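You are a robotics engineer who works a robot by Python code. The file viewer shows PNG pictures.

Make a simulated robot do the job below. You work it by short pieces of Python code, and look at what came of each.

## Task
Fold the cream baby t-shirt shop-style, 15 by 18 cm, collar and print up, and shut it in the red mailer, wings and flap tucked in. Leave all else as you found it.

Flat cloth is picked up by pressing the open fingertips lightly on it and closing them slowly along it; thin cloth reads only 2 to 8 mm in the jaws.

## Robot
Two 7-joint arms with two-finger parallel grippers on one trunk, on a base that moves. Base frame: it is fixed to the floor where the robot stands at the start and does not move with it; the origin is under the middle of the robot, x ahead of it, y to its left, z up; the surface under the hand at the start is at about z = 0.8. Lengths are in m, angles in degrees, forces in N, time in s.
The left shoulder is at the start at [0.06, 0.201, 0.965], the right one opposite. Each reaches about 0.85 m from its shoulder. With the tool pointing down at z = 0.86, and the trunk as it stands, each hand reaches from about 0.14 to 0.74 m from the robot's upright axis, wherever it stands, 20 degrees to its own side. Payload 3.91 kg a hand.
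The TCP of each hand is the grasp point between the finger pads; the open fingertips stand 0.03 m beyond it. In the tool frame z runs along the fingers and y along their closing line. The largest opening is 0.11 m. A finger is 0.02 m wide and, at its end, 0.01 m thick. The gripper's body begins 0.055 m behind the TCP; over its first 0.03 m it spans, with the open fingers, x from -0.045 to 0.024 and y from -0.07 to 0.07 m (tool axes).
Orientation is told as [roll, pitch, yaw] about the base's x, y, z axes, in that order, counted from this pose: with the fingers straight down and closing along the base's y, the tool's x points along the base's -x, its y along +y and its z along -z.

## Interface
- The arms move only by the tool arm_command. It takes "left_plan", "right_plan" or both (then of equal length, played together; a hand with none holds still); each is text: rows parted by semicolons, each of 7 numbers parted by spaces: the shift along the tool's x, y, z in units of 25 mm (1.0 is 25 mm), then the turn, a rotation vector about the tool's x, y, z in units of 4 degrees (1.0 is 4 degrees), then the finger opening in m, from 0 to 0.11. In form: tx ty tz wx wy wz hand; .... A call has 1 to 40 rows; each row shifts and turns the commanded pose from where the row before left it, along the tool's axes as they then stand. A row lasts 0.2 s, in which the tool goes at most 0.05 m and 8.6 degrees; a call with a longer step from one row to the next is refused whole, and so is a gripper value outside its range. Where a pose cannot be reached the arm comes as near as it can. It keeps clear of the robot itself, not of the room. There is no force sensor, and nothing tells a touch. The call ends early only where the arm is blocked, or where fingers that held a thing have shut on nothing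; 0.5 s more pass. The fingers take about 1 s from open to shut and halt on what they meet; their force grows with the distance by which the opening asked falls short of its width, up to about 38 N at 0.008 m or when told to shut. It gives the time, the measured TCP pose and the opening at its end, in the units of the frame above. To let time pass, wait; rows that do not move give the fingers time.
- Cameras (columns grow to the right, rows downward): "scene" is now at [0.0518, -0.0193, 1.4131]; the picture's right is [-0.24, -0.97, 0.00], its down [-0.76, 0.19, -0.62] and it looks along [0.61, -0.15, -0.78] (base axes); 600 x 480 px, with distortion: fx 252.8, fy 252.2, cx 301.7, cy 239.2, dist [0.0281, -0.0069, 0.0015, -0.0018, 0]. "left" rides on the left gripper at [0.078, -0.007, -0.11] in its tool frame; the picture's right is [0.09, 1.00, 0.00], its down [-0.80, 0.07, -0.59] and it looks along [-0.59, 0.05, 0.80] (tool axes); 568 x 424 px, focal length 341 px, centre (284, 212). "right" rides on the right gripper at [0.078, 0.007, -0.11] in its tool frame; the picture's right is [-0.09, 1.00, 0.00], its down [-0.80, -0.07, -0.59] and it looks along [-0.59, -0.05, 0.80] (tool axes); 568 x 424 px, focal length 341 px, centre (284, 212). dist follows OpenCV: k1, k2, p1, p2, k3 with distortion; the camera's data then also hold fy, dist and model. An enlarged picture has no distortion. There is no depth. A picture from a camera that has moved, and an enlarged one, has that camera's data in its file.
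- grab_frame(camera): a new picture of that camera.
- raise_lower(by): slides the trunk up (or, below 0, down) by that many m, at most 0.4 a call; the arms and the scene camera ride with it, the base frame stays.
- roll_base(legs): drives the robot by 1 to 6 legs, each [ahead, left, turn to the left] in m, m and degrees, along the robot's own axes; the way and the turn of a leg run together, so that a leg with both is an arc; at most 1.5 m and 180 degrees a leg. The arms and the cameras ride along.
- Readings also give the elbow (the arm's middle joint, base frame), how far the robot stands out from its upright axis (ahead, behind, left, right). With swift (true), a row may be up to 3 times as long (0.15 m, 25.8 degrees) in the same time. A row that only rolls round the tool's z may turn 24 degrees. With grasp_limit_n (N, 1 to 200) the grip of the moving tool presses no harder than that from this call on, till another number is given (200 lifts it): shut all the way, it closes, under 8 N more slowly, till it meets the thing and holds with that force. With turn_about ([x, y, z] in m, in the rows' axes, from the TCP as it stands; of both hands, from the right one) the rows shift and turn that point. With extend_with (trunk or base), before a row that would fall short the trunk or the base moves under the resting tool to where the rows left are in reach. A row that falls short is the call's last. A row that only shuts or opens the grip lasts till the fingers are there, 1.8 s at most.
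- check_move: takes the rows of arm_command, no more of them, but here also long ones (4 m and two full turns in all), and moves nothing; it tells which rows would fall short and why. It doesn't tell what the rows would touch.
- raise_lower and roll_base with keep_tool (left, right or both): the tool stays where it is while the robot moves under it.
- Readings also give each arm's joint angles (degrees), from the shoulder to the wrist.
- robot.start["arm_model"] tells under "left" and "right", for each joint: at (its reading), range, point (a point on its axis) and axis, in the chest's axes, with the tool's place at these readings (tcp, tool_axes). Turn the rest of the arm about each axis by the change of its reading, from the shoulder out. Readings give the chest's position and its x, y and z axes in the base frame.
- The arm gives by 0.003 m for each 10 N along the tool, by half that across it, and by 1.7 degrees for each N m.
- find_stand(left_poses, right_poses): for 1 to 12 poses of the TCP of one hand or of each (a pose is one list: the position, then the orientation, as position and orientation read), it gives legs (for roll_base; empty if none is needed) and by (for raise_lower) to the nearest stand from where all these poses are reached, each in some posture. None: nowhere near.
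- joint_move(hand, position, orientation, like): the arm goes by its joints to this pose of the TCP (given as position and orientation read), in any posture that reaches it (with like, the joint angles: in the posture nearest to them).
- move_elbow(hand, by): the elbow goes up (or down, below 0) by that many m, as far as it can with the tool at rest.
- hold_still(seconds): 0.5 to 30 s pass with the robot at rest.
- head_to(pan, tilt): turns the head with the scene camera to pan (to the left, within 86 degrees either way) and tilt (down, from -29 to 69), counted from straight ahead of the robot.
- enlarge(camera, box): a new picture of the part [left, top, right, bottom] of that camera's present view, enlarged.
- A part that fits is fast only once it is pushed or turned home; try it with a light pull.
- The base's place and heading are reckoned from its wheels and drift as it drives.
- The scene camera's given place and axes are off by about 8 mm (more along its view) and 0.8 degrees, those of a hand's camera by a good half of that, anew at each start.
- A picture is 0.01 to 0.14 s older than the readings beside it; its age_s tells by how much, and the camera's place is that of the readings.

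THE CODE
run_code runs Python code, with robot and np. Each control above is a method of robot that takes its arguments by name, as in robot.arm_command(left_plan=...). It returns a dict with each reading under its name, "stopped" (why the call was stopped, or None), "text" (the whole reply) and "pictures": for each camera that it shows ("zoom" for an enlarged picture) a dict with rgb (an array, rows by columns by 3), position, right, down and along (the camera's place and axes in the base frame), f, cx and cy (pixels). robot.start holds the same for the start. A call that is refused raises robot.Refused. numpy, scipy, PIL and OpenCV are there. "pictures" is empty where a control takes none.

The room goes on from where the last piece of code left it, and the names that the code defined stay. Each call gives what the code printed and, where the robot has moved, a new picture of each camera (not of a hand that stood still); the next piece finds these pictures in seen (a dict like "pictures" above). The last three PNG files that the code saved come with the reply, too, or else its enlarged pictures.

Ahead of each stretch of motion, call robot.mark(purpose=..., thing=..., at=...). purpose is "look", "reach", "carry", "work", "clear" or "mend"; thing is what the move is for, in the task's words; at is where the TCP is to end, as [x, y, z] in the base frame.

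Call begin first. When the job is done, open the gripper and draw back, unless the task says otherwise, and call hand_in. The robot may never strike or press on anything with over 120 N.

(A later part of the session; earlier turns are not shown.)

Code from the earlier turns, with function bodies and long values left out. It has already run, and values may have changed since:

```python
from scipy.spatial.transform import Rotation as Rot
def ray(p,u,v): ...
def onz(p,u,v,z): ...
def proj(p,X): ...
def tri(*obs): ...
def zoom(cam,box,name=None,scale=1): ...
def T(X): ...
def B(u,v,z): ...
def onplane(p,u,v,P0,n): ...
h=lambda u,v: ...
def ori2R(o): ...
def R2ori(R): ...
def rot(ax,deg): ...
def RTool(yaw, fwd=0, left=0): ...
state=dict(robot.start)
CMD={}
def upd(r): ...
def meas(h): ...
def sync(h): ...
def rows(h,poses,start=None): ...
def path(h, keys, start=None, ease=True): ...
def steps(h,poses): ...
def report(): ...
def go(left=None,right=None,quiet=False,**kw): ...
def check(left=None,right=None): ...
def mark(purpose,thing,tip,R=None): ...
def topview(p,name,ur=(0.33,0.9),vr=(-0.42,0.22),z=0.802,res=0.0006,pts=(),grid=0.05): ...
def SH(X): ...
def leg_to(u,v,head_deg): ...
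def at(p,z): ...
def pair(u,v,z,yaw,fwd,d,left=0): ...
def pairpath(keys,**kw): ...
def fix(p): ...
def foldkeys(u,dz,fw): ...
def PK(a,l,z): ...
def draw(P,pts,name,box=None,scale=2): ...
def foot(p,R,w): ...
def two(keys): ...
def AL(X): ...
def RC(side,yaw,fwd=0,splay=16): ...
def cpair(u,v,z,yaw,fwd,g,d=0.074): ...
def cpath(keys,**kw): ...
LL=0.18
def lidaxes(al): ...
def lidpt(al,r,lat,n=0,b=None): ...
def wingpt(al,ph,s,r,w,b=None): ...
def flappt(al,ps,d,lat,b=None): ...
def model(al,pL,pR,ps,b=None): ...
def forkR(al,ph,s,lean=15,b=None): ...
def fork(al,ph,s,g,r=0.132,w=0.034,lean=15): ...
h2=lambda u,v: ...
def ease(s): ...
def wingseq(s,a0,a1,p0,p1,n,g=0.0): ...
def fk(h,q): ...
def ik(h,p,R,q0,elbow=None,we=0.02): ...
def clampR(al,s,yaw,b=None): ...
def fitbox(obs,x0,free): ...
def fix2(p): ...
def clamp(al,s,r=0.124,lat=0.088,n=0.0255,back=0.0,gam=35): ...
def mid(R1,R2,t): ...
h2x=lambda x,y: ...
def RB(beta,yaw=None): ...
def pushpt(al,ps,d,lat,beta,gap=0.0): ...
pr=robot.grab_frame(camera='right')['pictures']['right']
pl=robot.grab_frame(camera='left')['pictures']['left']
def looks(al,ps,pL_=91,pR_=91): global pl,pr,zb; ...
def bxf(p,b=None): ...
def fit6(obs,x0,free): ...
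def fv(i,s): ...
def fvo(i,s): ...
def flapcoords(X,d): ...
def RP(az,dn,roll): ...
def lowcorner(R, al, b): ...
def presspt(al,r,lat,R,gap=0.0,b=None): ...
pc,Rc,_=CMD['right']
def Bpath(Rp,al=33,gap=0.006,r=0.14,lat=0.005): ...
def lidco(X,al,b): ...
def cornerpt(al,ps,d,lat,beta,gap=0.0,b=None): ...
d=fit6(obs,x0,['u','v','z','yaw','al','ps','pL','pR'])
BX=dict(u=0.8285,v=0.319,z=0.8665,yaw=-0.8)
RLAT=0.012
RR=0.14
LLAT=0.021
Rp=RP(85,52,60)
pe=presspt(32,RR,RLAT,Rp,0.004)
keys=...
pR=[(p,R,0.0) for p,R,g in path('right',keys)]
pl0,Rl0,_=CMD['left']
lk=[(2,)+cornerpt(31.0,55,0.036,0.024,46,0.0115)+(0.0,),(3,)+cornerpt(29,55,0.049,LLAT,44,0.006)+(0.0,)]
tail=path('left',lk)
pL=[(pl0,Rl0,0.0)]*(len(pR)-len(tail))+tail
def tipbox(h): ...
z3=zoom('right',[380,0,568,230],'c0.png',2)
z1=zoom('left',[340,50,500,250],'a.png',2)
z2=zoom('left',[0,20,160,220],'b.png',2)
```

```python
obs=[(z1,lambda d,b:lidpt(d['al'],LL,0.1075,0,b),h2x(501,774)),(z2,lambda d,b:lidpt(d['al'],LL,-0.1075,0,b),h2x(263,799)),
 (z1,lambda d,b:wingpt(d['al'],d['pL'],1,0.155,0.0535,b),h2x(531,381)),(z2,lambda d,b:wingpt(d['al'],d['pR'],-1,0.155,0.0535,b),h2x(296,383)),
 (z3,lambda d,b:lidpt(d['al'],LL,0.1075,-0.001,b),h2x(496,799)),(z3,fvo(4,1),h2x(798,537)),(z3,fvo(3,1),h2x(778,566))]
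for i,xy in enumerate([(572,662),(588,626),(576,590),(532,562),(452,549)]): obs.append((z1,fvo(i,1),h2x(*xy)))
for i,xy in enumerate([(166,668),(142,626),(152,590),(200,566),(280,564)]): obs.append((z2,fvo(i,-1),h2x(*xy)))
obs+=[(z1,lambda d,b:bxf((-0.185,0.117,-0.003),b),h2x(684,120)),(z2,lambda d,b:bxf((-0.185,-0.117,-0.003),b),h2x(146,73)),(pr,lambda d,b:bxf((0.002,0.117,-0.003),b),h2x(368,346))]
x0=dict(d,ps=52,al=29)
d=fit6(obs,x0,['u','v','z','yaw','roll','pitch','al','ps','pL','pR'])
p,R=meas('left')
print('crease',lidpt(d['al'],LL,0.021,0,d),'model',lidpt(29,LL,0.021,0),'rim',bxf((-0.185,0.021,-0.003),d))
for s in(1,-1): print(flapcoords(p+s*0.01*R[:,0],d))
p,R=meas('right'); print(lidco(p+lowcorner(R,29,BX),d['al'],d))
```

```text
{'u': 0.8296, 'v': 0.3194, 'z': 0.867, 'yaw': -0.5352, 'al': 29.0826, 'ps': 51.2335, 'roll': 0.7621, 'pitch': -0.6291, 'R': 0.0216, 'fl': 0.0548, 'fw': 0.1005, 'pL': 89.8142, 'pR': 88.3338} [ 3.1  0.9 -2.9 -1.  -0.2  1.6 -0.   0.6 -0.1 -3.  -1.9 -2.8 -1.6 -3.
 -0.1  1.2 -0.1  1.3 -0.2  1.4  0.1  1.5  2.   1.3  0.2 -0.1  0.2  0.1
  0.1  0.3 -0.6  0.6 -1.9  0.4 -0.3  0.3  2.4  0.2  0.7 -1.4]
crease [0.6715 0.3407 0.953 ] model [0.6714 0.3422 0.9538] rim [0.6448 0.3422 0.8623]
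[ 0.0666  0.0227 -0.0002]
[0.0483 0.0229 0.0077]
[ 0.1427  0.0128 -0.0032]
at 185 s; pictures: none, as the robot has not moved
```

```python
N=12
ts=[(3*t*t-2*t**3)*0.5+0.5*t for t in np.arange(1,N+1)/N]
pL=[cornerpt(29-9*t,48+57*t,0.0494-0.0084*t,LLAT,44+2*t)+(0.0,) for t in ts]
pR=[(presspt(29-9*t,RR,RLAT,Rp),Rp,0.0) for t in ts]
print(CMD['left'][0],[l[0].round(3).tolist() for l in pL])
check(left=pL,right=pR)
mark('work','mailer flap',pL[-1][0],pL[-1][1])
go(left=pL,right=pR)
def looks2(al,ps,b=None):
    global pr,pl
    pr=robot.grab_frame(camera='right')['pictures']['right']
    pl=robot.grab_frame(camera='left')['pictures']['left']
    M=model(al,90,90,ps,b)
    draw(pr,M+tipbox('left'),'b.png');draw(pl,M,'c.png')
looks2(20,105)
```

```text
[0.6177 0.3429 0.9324] [[0.618, 0.343, 0.929], [0.62, 0.343, 0.924], [0.621, 0.343, 0.918], [0.623, 0.343, 0.912], [0.626, 0.343, 0.906], [0.63, 0.343, 0.9], [0.633, 0.343, 0.895], [0.637, 0.343, 0.89], [0.64, 0.343, 0.887], [0.643, 0.343, 0.884], [0.646, 0.343, 0.882], [0.648, 0.343, 0.881]]
L (12, np.float64(0.0067), np.float64(0.21))
R (12, np.float64(0.0023), np.float64(0.0))
every row is in reach
t 187.7
left tip [0.6465 0.343  0.8829] err [-0.0015  0.0005  0.0019] rot err [ 0.1 -0.1  0.1] grip 0.0 q [-37.7, 58.7, -20.4, 104.6, 52.4, -22.7, -32.2] elbow [0.35 0.41 1.33]
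right tip [0.7071 0.3366 0.9214] err [-0.0007 -0.0003  0.0017] rot err [-0.2  0.   0.1] grip 0.0 q [-32.0, 80.6, -65.1, 56.1, -94.2, -78.8, 84.9] elbow [0.41 0.26 1.22]
at 188 s; pictures: scene, right, left, b.png, c.png
```

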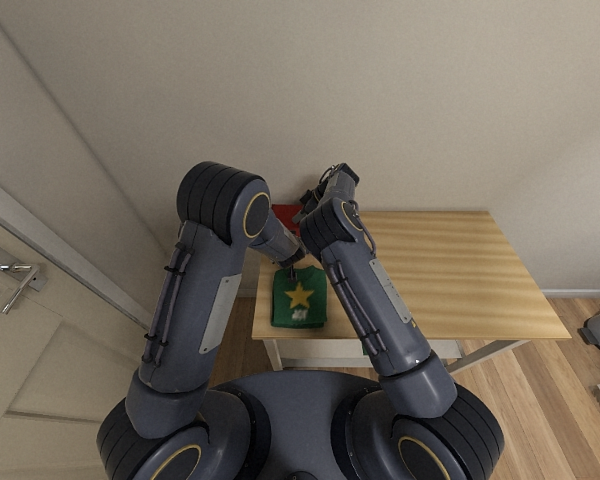

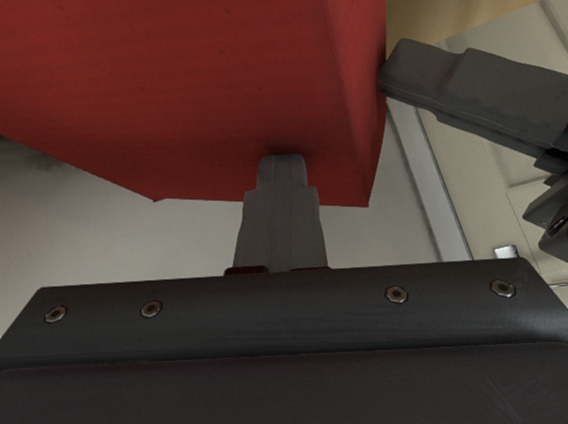

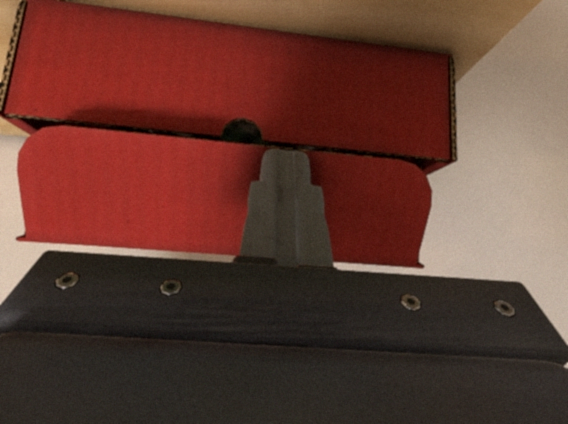

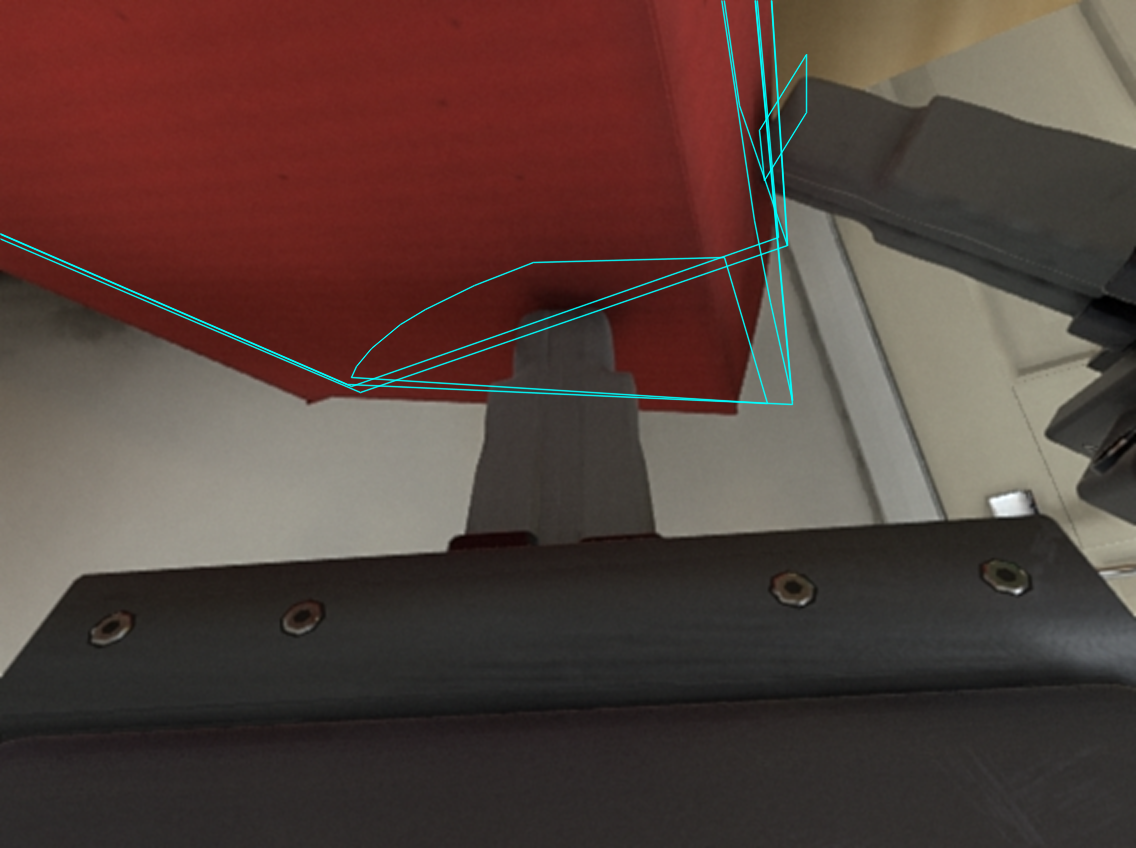

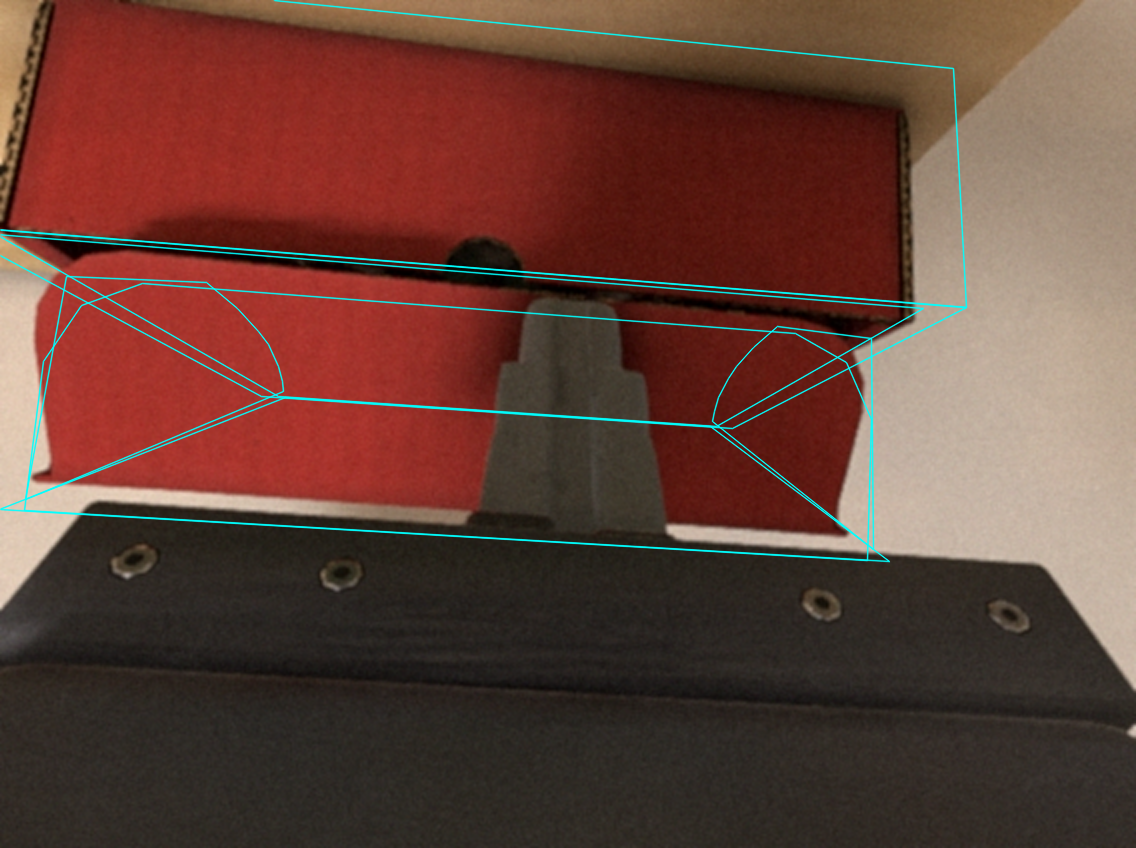

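```python
z1=zoom('left',[340,40,500,280],'a.png',2)
z2=zoom('left',[0,0,160,250],'b.png',2)
z3=zoom('right',[240,0,460,220],'c.png',2)
```

```text
at 188 s; pictures: a.png, b.png, c.png
```

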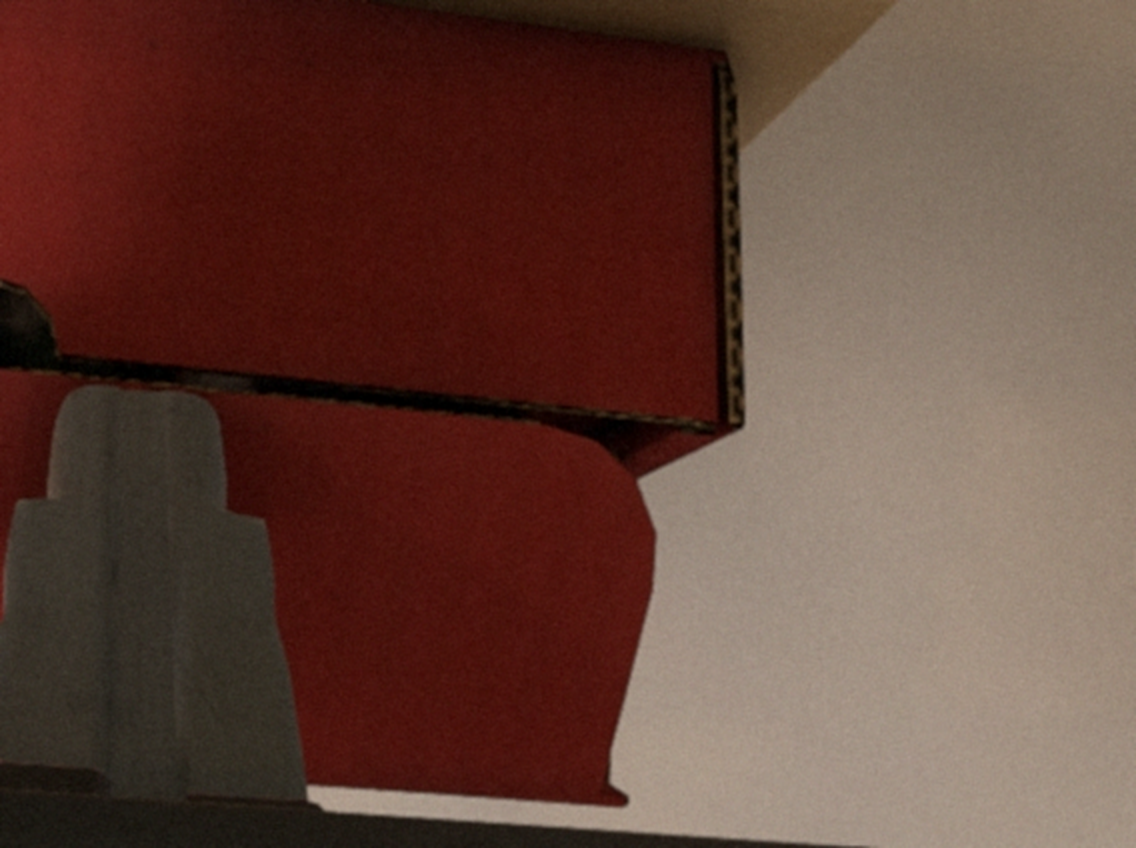

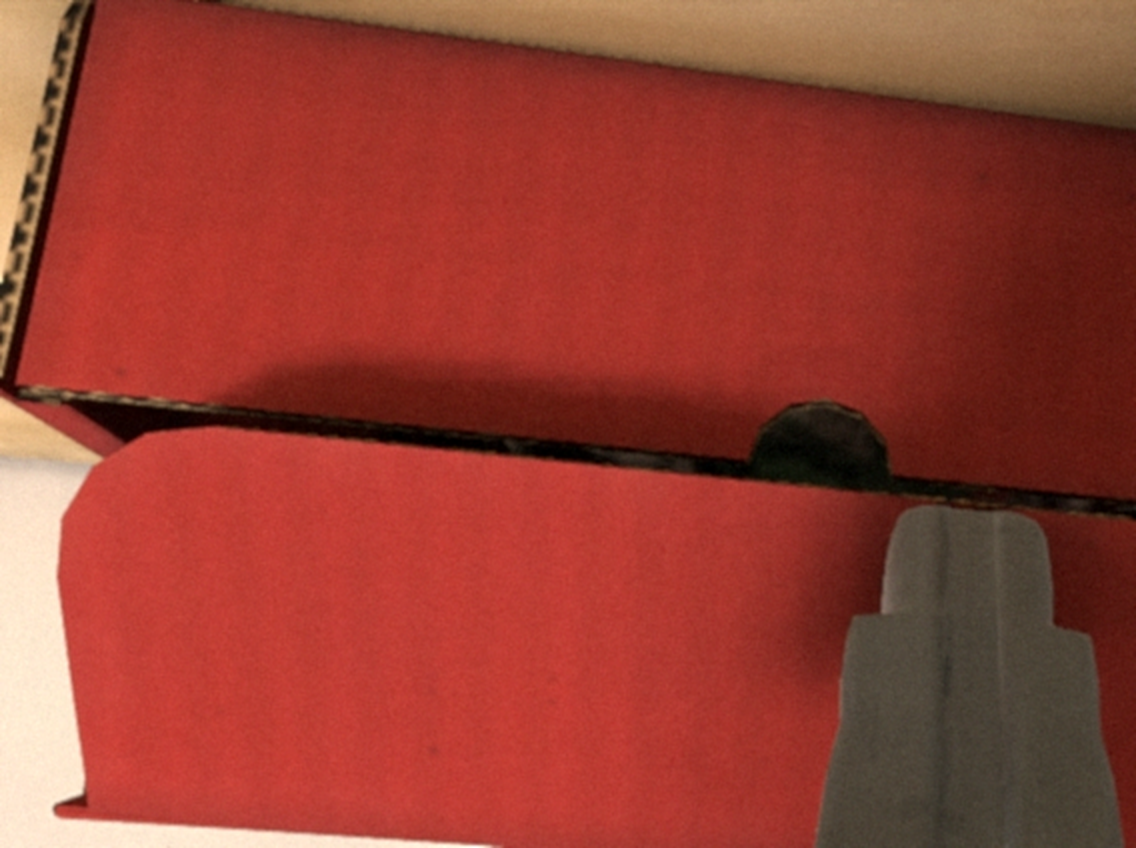

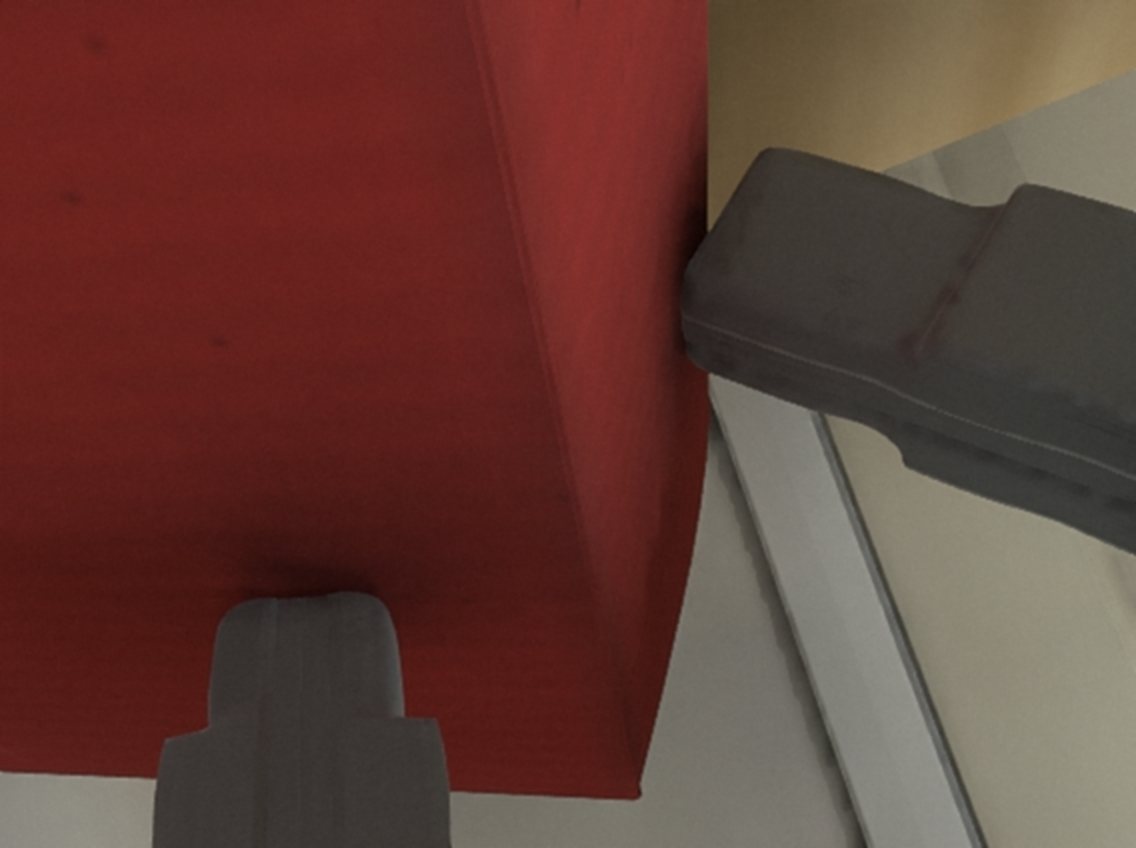

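```python
obs=[(z1,lambda d,b:lidpt(d['al'],LL,0.1065,0,b),h2x(626,799)),(z2,lambda d,b:lidpt(d['al'],LL,-0.1065,0,b),h2x(57,809)),
 (z3,lambda d,b:lidpt(d['al'],LL,0.1065,-0.001,b),h2x(638,796))]
for i,xy in enumerate([(653,587),(655,533),(637,480),(598,441),(541,423)]): obs.append((z1,fvo(i,1),h2x(*xy)))
for i,xy in enumerate([(58,580),(62,520),(92,467),(148,433),(218,426)]): obs.append((z2,fvo(i,-1),h2x(*xy)))
obs+=[(z1,lambda d,b:bxf((-0.185,0.117,-0.003),b),h2x(744,426)),(z1,lambda d,b:bxf((-0.185,0.1125,-0.0676),b),h2x(722,52)),(z2,lambda d,b:bxf((-0.185,-0.1125,-0.003),b),h2x(15,386)),(z2,lambda d,b:bxf((-0.185,-0.1125,-0.0676),b),h2x(97,-4)),
 (pr,lambda d,b:bxf((0.002,0.117,-0.003),b),h2x(308,403))]
x0=dict(d,ps=82,al=18,u=0.843)
d=fit6(obs,x0,['u','v','z','yaw','roll','pitch','al','ps'])
p,R=meas('left')
print('crease',lidpt(d['al'],LL,0.021,0,d),'rim',bxf((-0.185,0.021,-0.003),d),'flap tip',flappt(d['al'],d['ps'],0.0548,0.021,d))
for s in(1,-1): print(flapcoords(p+s*0.01*R[:,0],d))
p,R=meas('right'); print(lidco(p+lowcorner(R,20,BX),d['al'],d))
for c in [(0,0.117,-0.0676),(0,-0.117,-0.0676),(-0.185,0.117,-0.0676),(-0.185,-0.117,-0.0676)]: print(bxf(c,d))
zb=fix2(fix(zoom('scene',[250,185,375,285]))); draw(zb,model(d['al'],90,90,d['ps'],d),'a.png')
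looks2(d['al'],d['ps'],d)
```

```text
{'u': 0.8435, 'v': 0.3109, 'z': 0.8682, 'yaw': -3.3766, 'al': 17.1737, 'ps': 81.9837, 'roll': 0.4841, 'pitch': -0.4646, 'R': 0.0216, 'fl': 0.0548, 'fw': 0.1005, 'pL': 89.8142, 'pR': 88.3338} [ 2.4 -0.1 -2.8 -1.4  0.  -4.3  0.3  0.8  0.2  0.4 -0.2  0.8 -0.3  1.
  0.1  1.1 -0.2 -0.3  0.4 -0.3  0.8  0.3  0.4  0.9 -0.4  1.   0.4  1.2
 -2.2 -0.3  0.2  1.2  1.7 -1.   0.1 -1.3]
crease [0.6726 0.3416 0.9202] rim [0.66   0.3428 0.8639] flap tip [0.6497 0.3434 0.8704]
[0.0541 0.0202 0.0117]
[0.0355 0.0209 0.0045]
[ 0.1555  0.0133 -0.0047]
[0.8509 0.4283 0.8016]
[0.8371 0.1947 0.7997]
[0.6663 0.4392 0.8001]
[0.6525 0.2056 0.7982]
at 188 s; pictures: a.png, b.png, c.png
```

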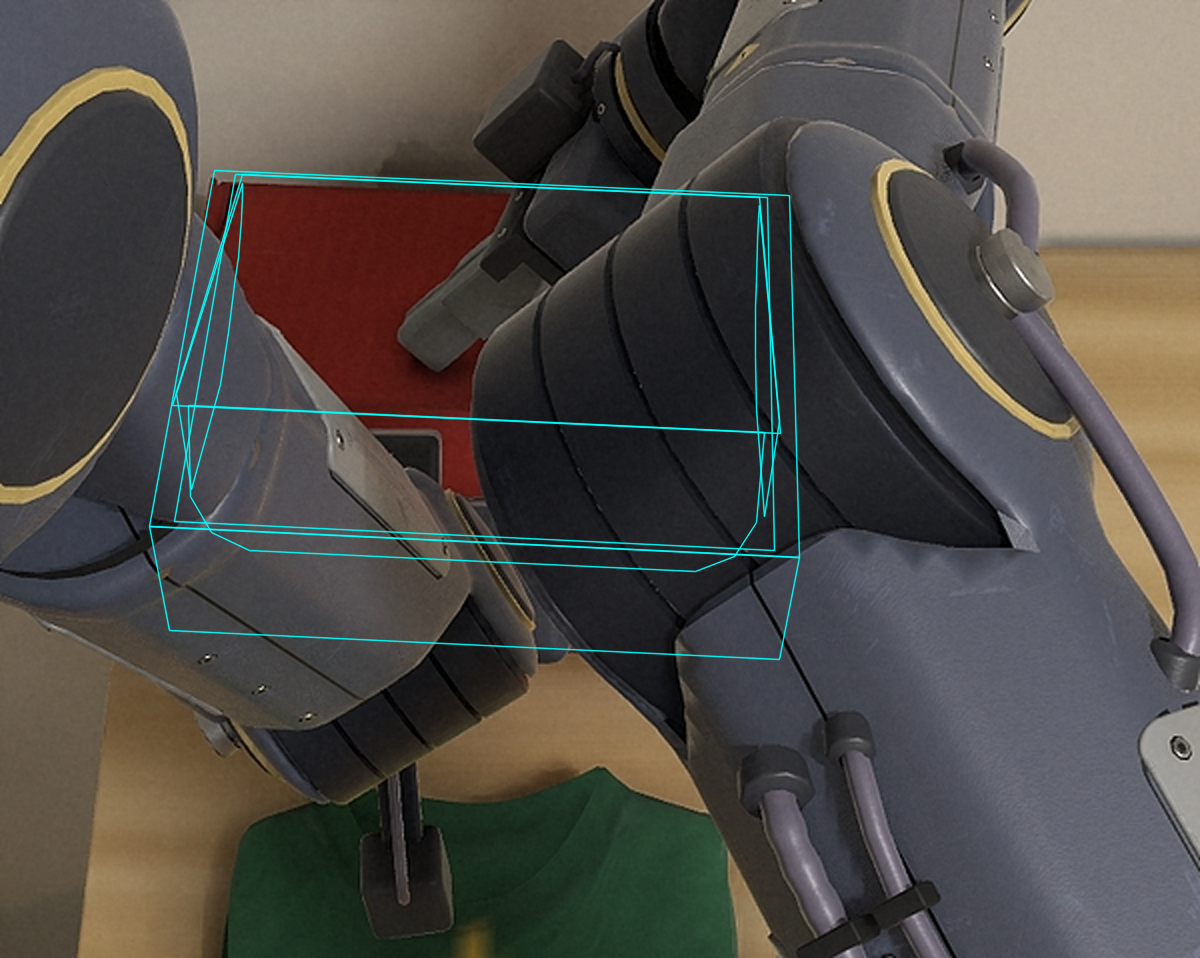

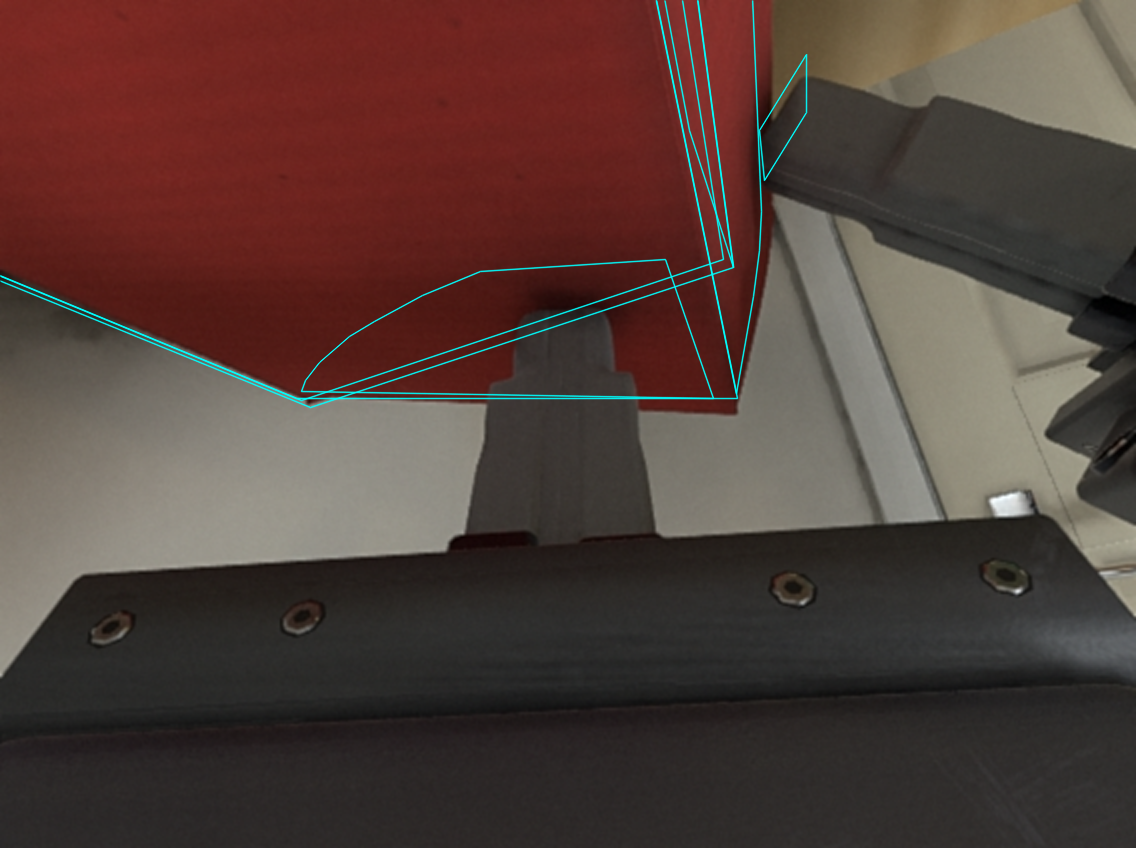

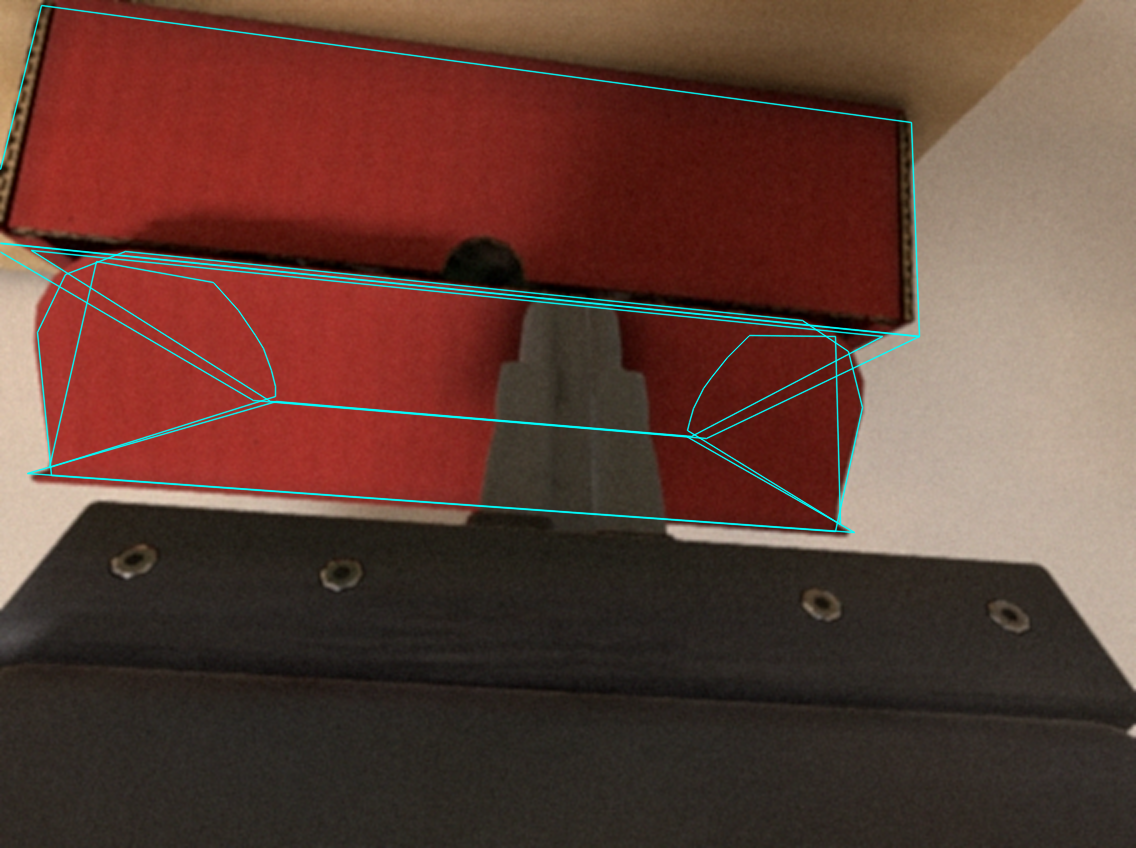

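```python
print(state['stands out'],state['trunk travel left (down, up)'])
DF=dict(d)
BX=dict(u=0.8440,v=0.3115,z=0.8660,yaw=-3.3); AL0=16.9
print(lidpt(AL0,LL,0.021,0))
qR=np.array(state['right_joint angles']); eR=T(np.array(state['right_elbow']))
def RQ(az,dn,roll):
    a=np.radians(az);t=np.radians(dn); z=np.array([np.cos(a)*np.cos(t),np.sin(a)*np.cos(t),-np.sin(t)])
    return rot(z,roll)@Rot.align_vectors([z],[Rp[:,2]])[0].as_matrix()@Rp
for az in (30,40,50,60):
  for dn in (45,52,58):
    for roll in (0,25):
        R=RQ(az,dn,roll); p=presspt(AL0,0.008,-0.02,R); q,err,el=ik('right',p,R,qR,eR,0.0005)
        pts=[p-s*R[:,2]+x*R[:,0]+y*R[:,1] for s in(0.085,0.115) for x in(-0.045,0.024) for y in(-0.07,0.07)]
        cam=p-0.14*R[:,2]+0.078*R[:,0]
        print(az,dn,roll,round(np.degrees(Rot.from_matrix(R@Rp.T).magnitude())),q.round().astype(int),round(err,4),el.round(2),'lid',round(min(-lidco(X,AL0,BX)[2] for X in pts),3),'umax',round(max(X[0] for X in pts),3),'cam',cam.round(2),lowcorner(R,AL0,BX).round(3))
```

```text
[0.7, 0.29, 0.3, 0.3] [-0.549, 0.041]
[0.6733 0.3424 0.9183]
30 45 0 36 [-30  90 -67  51 -79 -41  80] 0.0 [0.42 0.27 1.16] lid 0.0 umax 0.857 cam [0.74 0.19 0.93] [-0.008 -0.001 -0.008]
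30 45 25 44 [-29  89 -66  51 -80 -40 105] 0.0 [0.42 0.26 1.17] lid 0.018 umax 0.857 cam [0.71 0.21 0.92] [-0.009  0.003 -0.006]
30 52 0 33 [-28  91 -72  43 -91 -46  94] 0.0 [0.42 0.26 1.15] lid 0.011 umax 0.869 cam [0.74 0.19 0.95] [-0.009 -0.002 -0.007]
30 52 25 41 [-28  91 -72  42 -91 -46 119] 0.0 [0.43 0.26 1.15] lid 0.026 umax 0.868 cam [0.72 0.21 0.94] [-0.01   0.003 -0.006]
30 58 0 31 [-25  93 -76  32 -99 -53 105] 0.0 [0.43 0.25 1.14] lid 0.02 umax 0.879 cam [0.75 0.19 0.96] [-0.01  -0.003 -0.006]
30 58 25 40 [-24  93 -77  32 -99 -53 130] 0.0 [0.43 0.25 1.14] lid 0.033 umax 0.878 cam [0.73 0.21 0.95] [-0.01   0.002 -0.005]
40 45 0 30 [-25  89 -65  45 -81 -48  81] 0.0 [0.43 0.24 1.16] lid 0.006 umax 0.866 cam [0.75 0.18 0.92] [-0.009 -0.001 -0.008]
40 45 25 39 [-24  89 -64  45 -82 -47 106] 0.0 [0.43 0.24 1.16] lid 0.025 umax 0.868 cam [0.72 0.19 0.92] [-0.01   0.003 -0.006]
40 52 0 27 [-23  91 -70  37 -92 -52  94] 0.0 [0.44 0.24 1.15] lid 0.016 umax 0.877 cam [0.75 0.18 0.94] [-0.009 -0.002 -0.007]
40 52 25 37 [-23  91 -70  36 -91 -52 119] 0.0 [0.44 0.24 1.15] lid 0.033 umax 0.877 cam [0.73 0.2  0.94] [-0.01   0.002 -0.005]
40 58 0 26 [-20  92 -74  26 -99 -57 105] 0.0 [0.44 0.22 1.13] lid 0.024 umax 0.885 cam [0.76 0.18 0.96] [-0.01  -0.003 -0.006]
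40 58 25 36 [-19  92 -74  25 -98 -58 130] 0.0 [0.44 0.22 1.13] lid 0.039 umax 0.886 cam [0.74 0.2  0.95] [-0.011  0.002 -0.004]
50 45 0 24 [-18  89 -64  36 -85 -55  86] 0.0 [0.45 0.21 1.14] lid 0.012 umax 0.878 cam [0.76 0.17 0.92] [-0.009 -0.002 -0.007]
50 45 25 34 [-18  90 -63  35 -85 -55 111] 0.0 [0.45 0.21 1.14] lid 0.032 umax 0.88 cam [0.73 0.18 0.92] [-0.01   0.003 -0.005]
50 52 0 21 [-17  91 -68  27 -93 -58  98] 0.0 [0.45 0.21 1.13] lid 0.022 umax 0.886 cam [0.77 0.17 0.94] [-0.01  -0.002 -0.006]
50 52 25 33 [-16  91 -69  26 -93 -58 122] 0.0 [0.45 0.2  1.13] lid 0.039 umax 0.888 cam [0.74 0.19 0.94] [-0.011  0.002 -0.004]
50 58 0 21 [ -12   94  -73   11 -101  -63  110] 0.0 [0.46 0.18 1.11] lid 0.029 umax 0.893 cam [0.77 0.18 0.95] [-0.01  -0.003 -0.005]
50 58 25 32 [ -11   94  -73   10 -100  -63  136] 0.0 [0.46 0.18 1.1 ] lid 0.045 umax 0.894 cam [0.75 0.19 0.95] [-0.011  0.001 -0.004]
60 45 0 18 [-10  92 -63  19 -90 -63  95] 0.0 [0.46 0.17 1.11] lid 0.019 umax 0.89 cam [0.77 0.16 0.92] [-0.01  -0.002 -0.006]
60 45 25 31 [-14  91 -63  27 -88 -62 116] 0.0 [0.45 0.19 1.13] lid 0.037 umax 0.882 cam [0.74 0.18 0.92] [ 0.    -0.009 -0.008]
60 52 0 15 [ -4  95 -69   2 -97 -66 110] 0.0015 [0.46 0.15 1.09] lid 0.028 umax 0.896 cam [0.78 0.16 0.94] [-0.01  -0.003 -0.006]
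60 52 25 29 [ -4  95 -69   2 -97 -65 134] 0.0022 [0.46 0.14 1.08] lid 0.046 umax 0.898 cam [0.75 0.18 0.94] [-0.011  0.001 -0.003]
60 58 0 15 [  -6   95  -72    2 -100  -67  113] 0.0091 [0.46 0.16 1.09] lid 0.035 umax 0.901 cam [0.78 0.17 0.95] [-0.01  -0.003 -0.005]
60 58 25 29 [  -6   95  -72    2 -100  -67  138] 0.0097 [0.46 0.15 1.09] lid 0.051 umax 0.903 cam [0.76 0.18 0.95] [-0.011  0.001 -0.003]
at 188 s; pictures: none, as the robot has not moved
```

```python
RLc=CMD['left'][1].copy()
def Lp(al,ps,d_,lat=0.0205,off=0.0042,b=None):
    o=flappt(al,0,0,0,b); m=flappt(al,ps-90,1,0,b)-o
    return flappt(al,ps,d_,lat,b)+m*off+0.01*RLc[:,0]
print(CMD['left'][0],Lp(AL0,82,0.0352),Lp(18.5,74,0.0352))
Rh=RQ(32,50,12); HLAT=-0.04
ph=presspt(18.5,0.008,HLAT,Rh,0.006)
p1,_,_=CMD['right']
pR=path('right',[(3,p1+[0.012,-0.006,0.016],mid(Rp,Rh,0.1),0.0),(4,presspt(18.5,0.07,-0.025,Rh,0.02),mid(Rp,Rh,0.7),0.0),(4,ph,Rh,0.0)])
for p,R,g in pR:
    pts=[p-s*R[:,2]+x*R[:,0]+y*R[:,1] for s in(0.085,0.115) for x in(-0.045,0.024) for y in(-0.07,0.07)]
    cam=p-0.14*R[:,2]+0.078*R[:,0]
    print(p.round(3),'tip',round(-lidco(p+lowcorner(R,18.5,BX),18.5,BX)[2],4),'lid',round(min(-lidco(X,18.5,BX)[2] for X in pts),3),'umax',round(max(X[0] for X in pts),3),'cam',lidco(cam,18.5,BX).round(3))
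pl0=CMD['left'][0]
pL=path('left',[(3,Lp(18.0,76,0.0352),RLc,0.0),(2,Lp(18.5,74,0.0352),RLc,0.0),(6,None,None,0.0)])
check(left=pL,right=pR)
```

```text
[0.648  0.3425 0.881 ] [0.6474 0.3431 0.8812] [0.6442 0.3432 0.8895]
[0.71  0.336 0.924] tip 0.0049 lid 0.047 umax 0.785 cam [ 0.19  -0.128 -0.065]
[0.714 0.334 0.932] tip 0.0135 lid 0.055 umax 0.787 cam [ 0.192 -0.129 -0.073]
[0.72  0.331 0.936] tip 0.0193 lid 0.059 umax 0.791 cam [ 0.192 -0.131 -0.077]
[0.732 0.324 0.934] tip 0.021 lid 0.058 umax 0.798 cam [ 0.189 -0.134 -0.077]
[0.752 0.312 0.929] tip 0.0223 lid 0.054 umax 0.809 cam [ 0.183 -0.139 -0.074]
[0.774 0.299 0.922] tip 0.0228 lid 0.049 umax 0.822 cam [ 0.174 -0.143 -0.07 ]
[0.793 0.29  0.915] tip 0.0222 lid 0.043 umax 0.833 cam [ 0.164 -0.145 -0.065]
[0.81  0.283 0.907] tip 0.0192 lid 0.037 umax 0.844 cam [ 0.152 -0.145 -0.058]
[0.827 0.278 0.896] tip 0.0142 lid 0.029 umax 0.856 cam [ 0.138 -0.144 -0.049]
[0.841 0.273 0.886] tip 0.0096 lid 0.022 umax 0.866 cam [ 0.127 -0.143 -0.042]
[0.846 0.272 0.882] tip 0.0075 lid 0.019 umax 0.869 cam [ 0.122 -0.143 -0.039]
L (11, np.float64(0.003), np.float64(0.0))
R (11, np.float64(0.0233), np.float64(6.37))
every row is in reach
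at 188 s; pictures: scene
```

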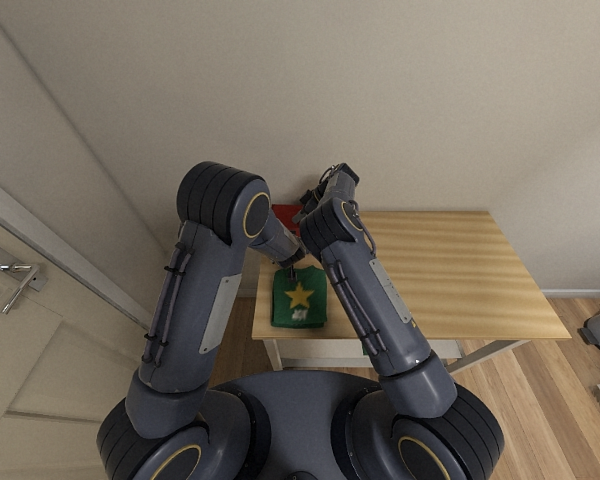

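```python
mark('mend','red mailer',ph,Rh)
go(left=pL,right=pR)
looks2(18.5,74)
```

```text
t 190.4
left tip [0.6437 0.3438 0.8914] err [-0.0005  0.0006  0.0019] rot err [ 0.1 -0.2  0.1] grip 0.0 q [-38.8, 57.4, -21.1, 105.6, 53.3, -22.2, -32.9] elbow [0.35 0.41 1.34]
right tip [0.8452 0.2716 0.884 ] err [-0.0008 -0.      0.0016] rot err [0.  0.1 0.1] grip 0.0 q [-26.9, 88.6, -70.1, 46.4, -87.6, -47.2, 99.4] elbow [0.43 0.25 1.16]
at 190 s; pictures: scene, right, left, b.png, c.png
```

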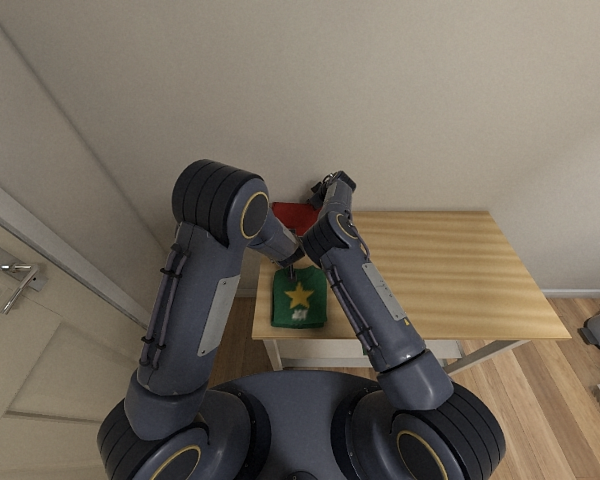

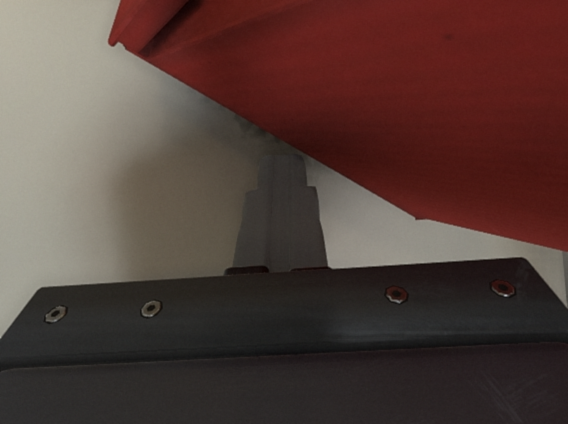

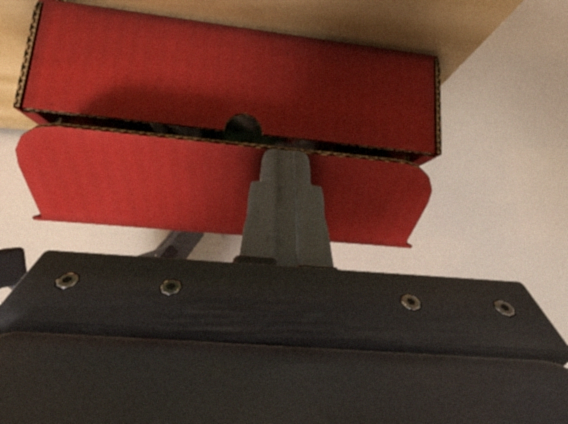

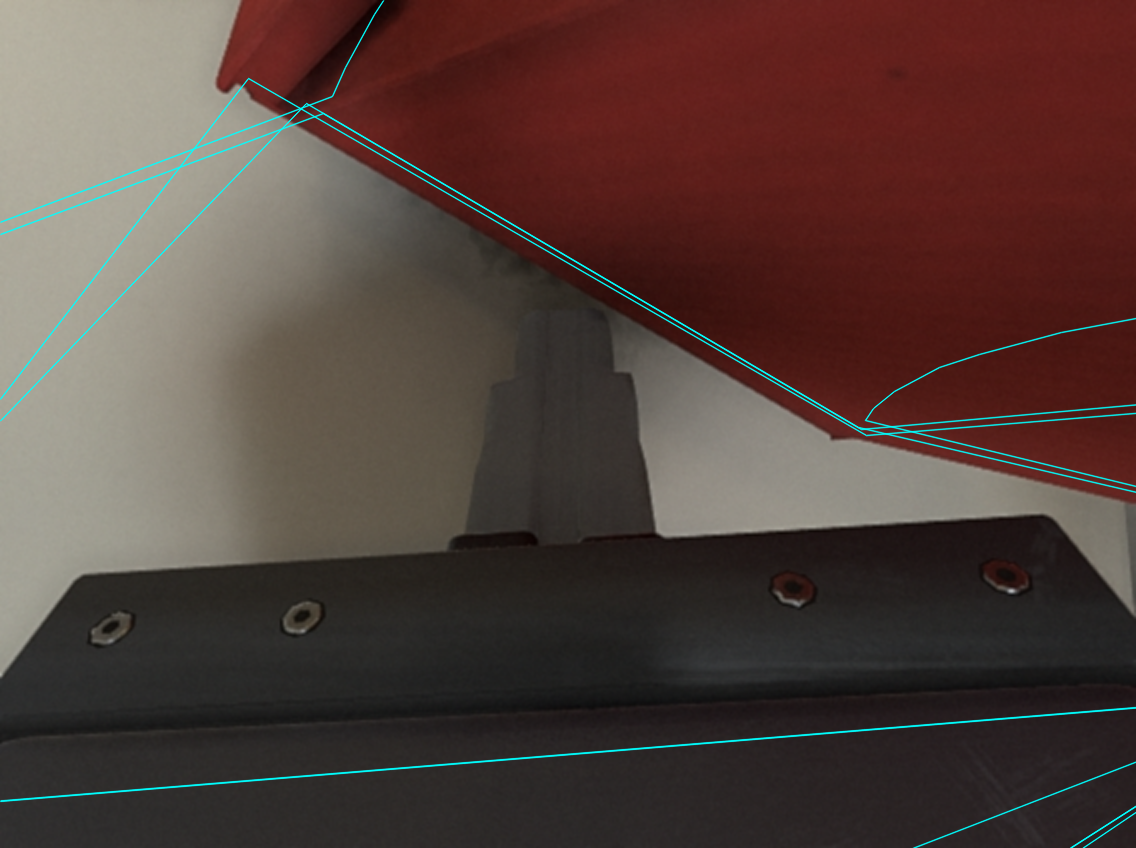

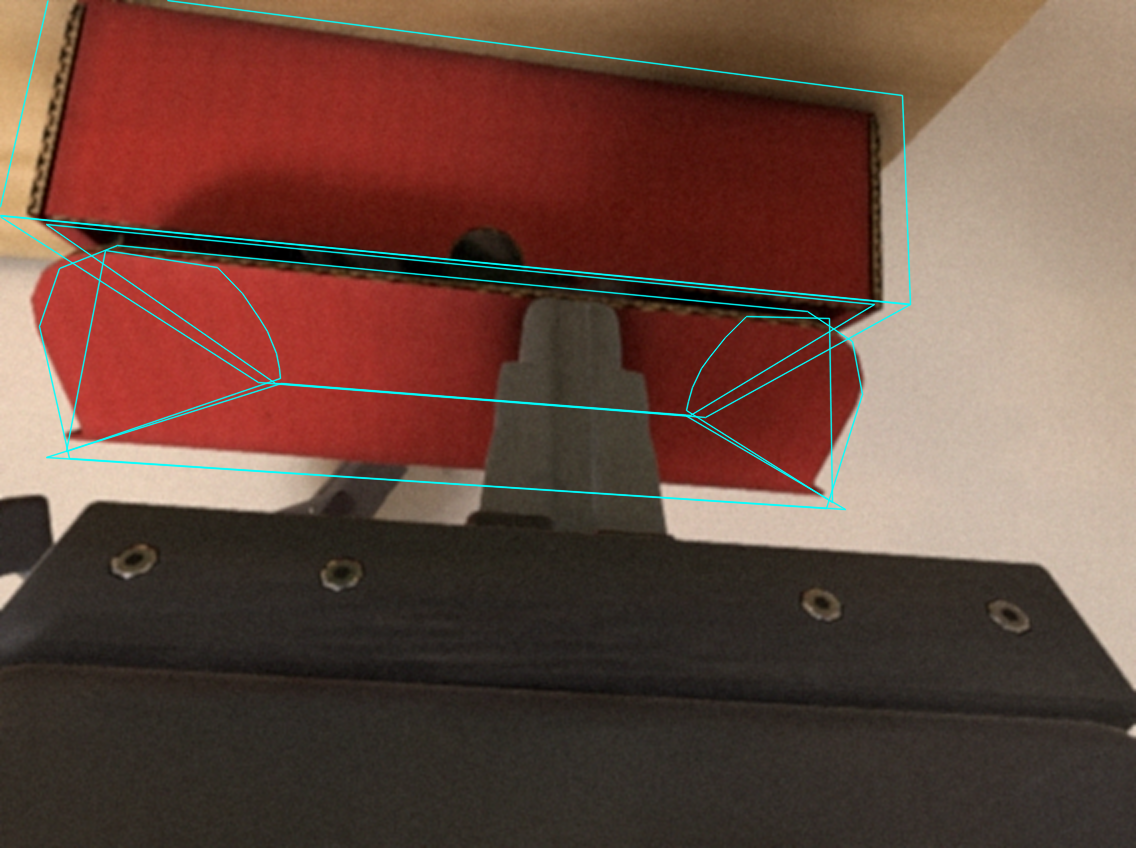

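```python
z1=zoom('left',[340,40,500,280],'a.png',2)
z2=zoom('left',[0,0,160,250],'b.png',2)
z3=zoom('right',[80,0,440,240],'c.png',2)
```

```text
at 190 s; pictures: a.png, b.png, c.png
```

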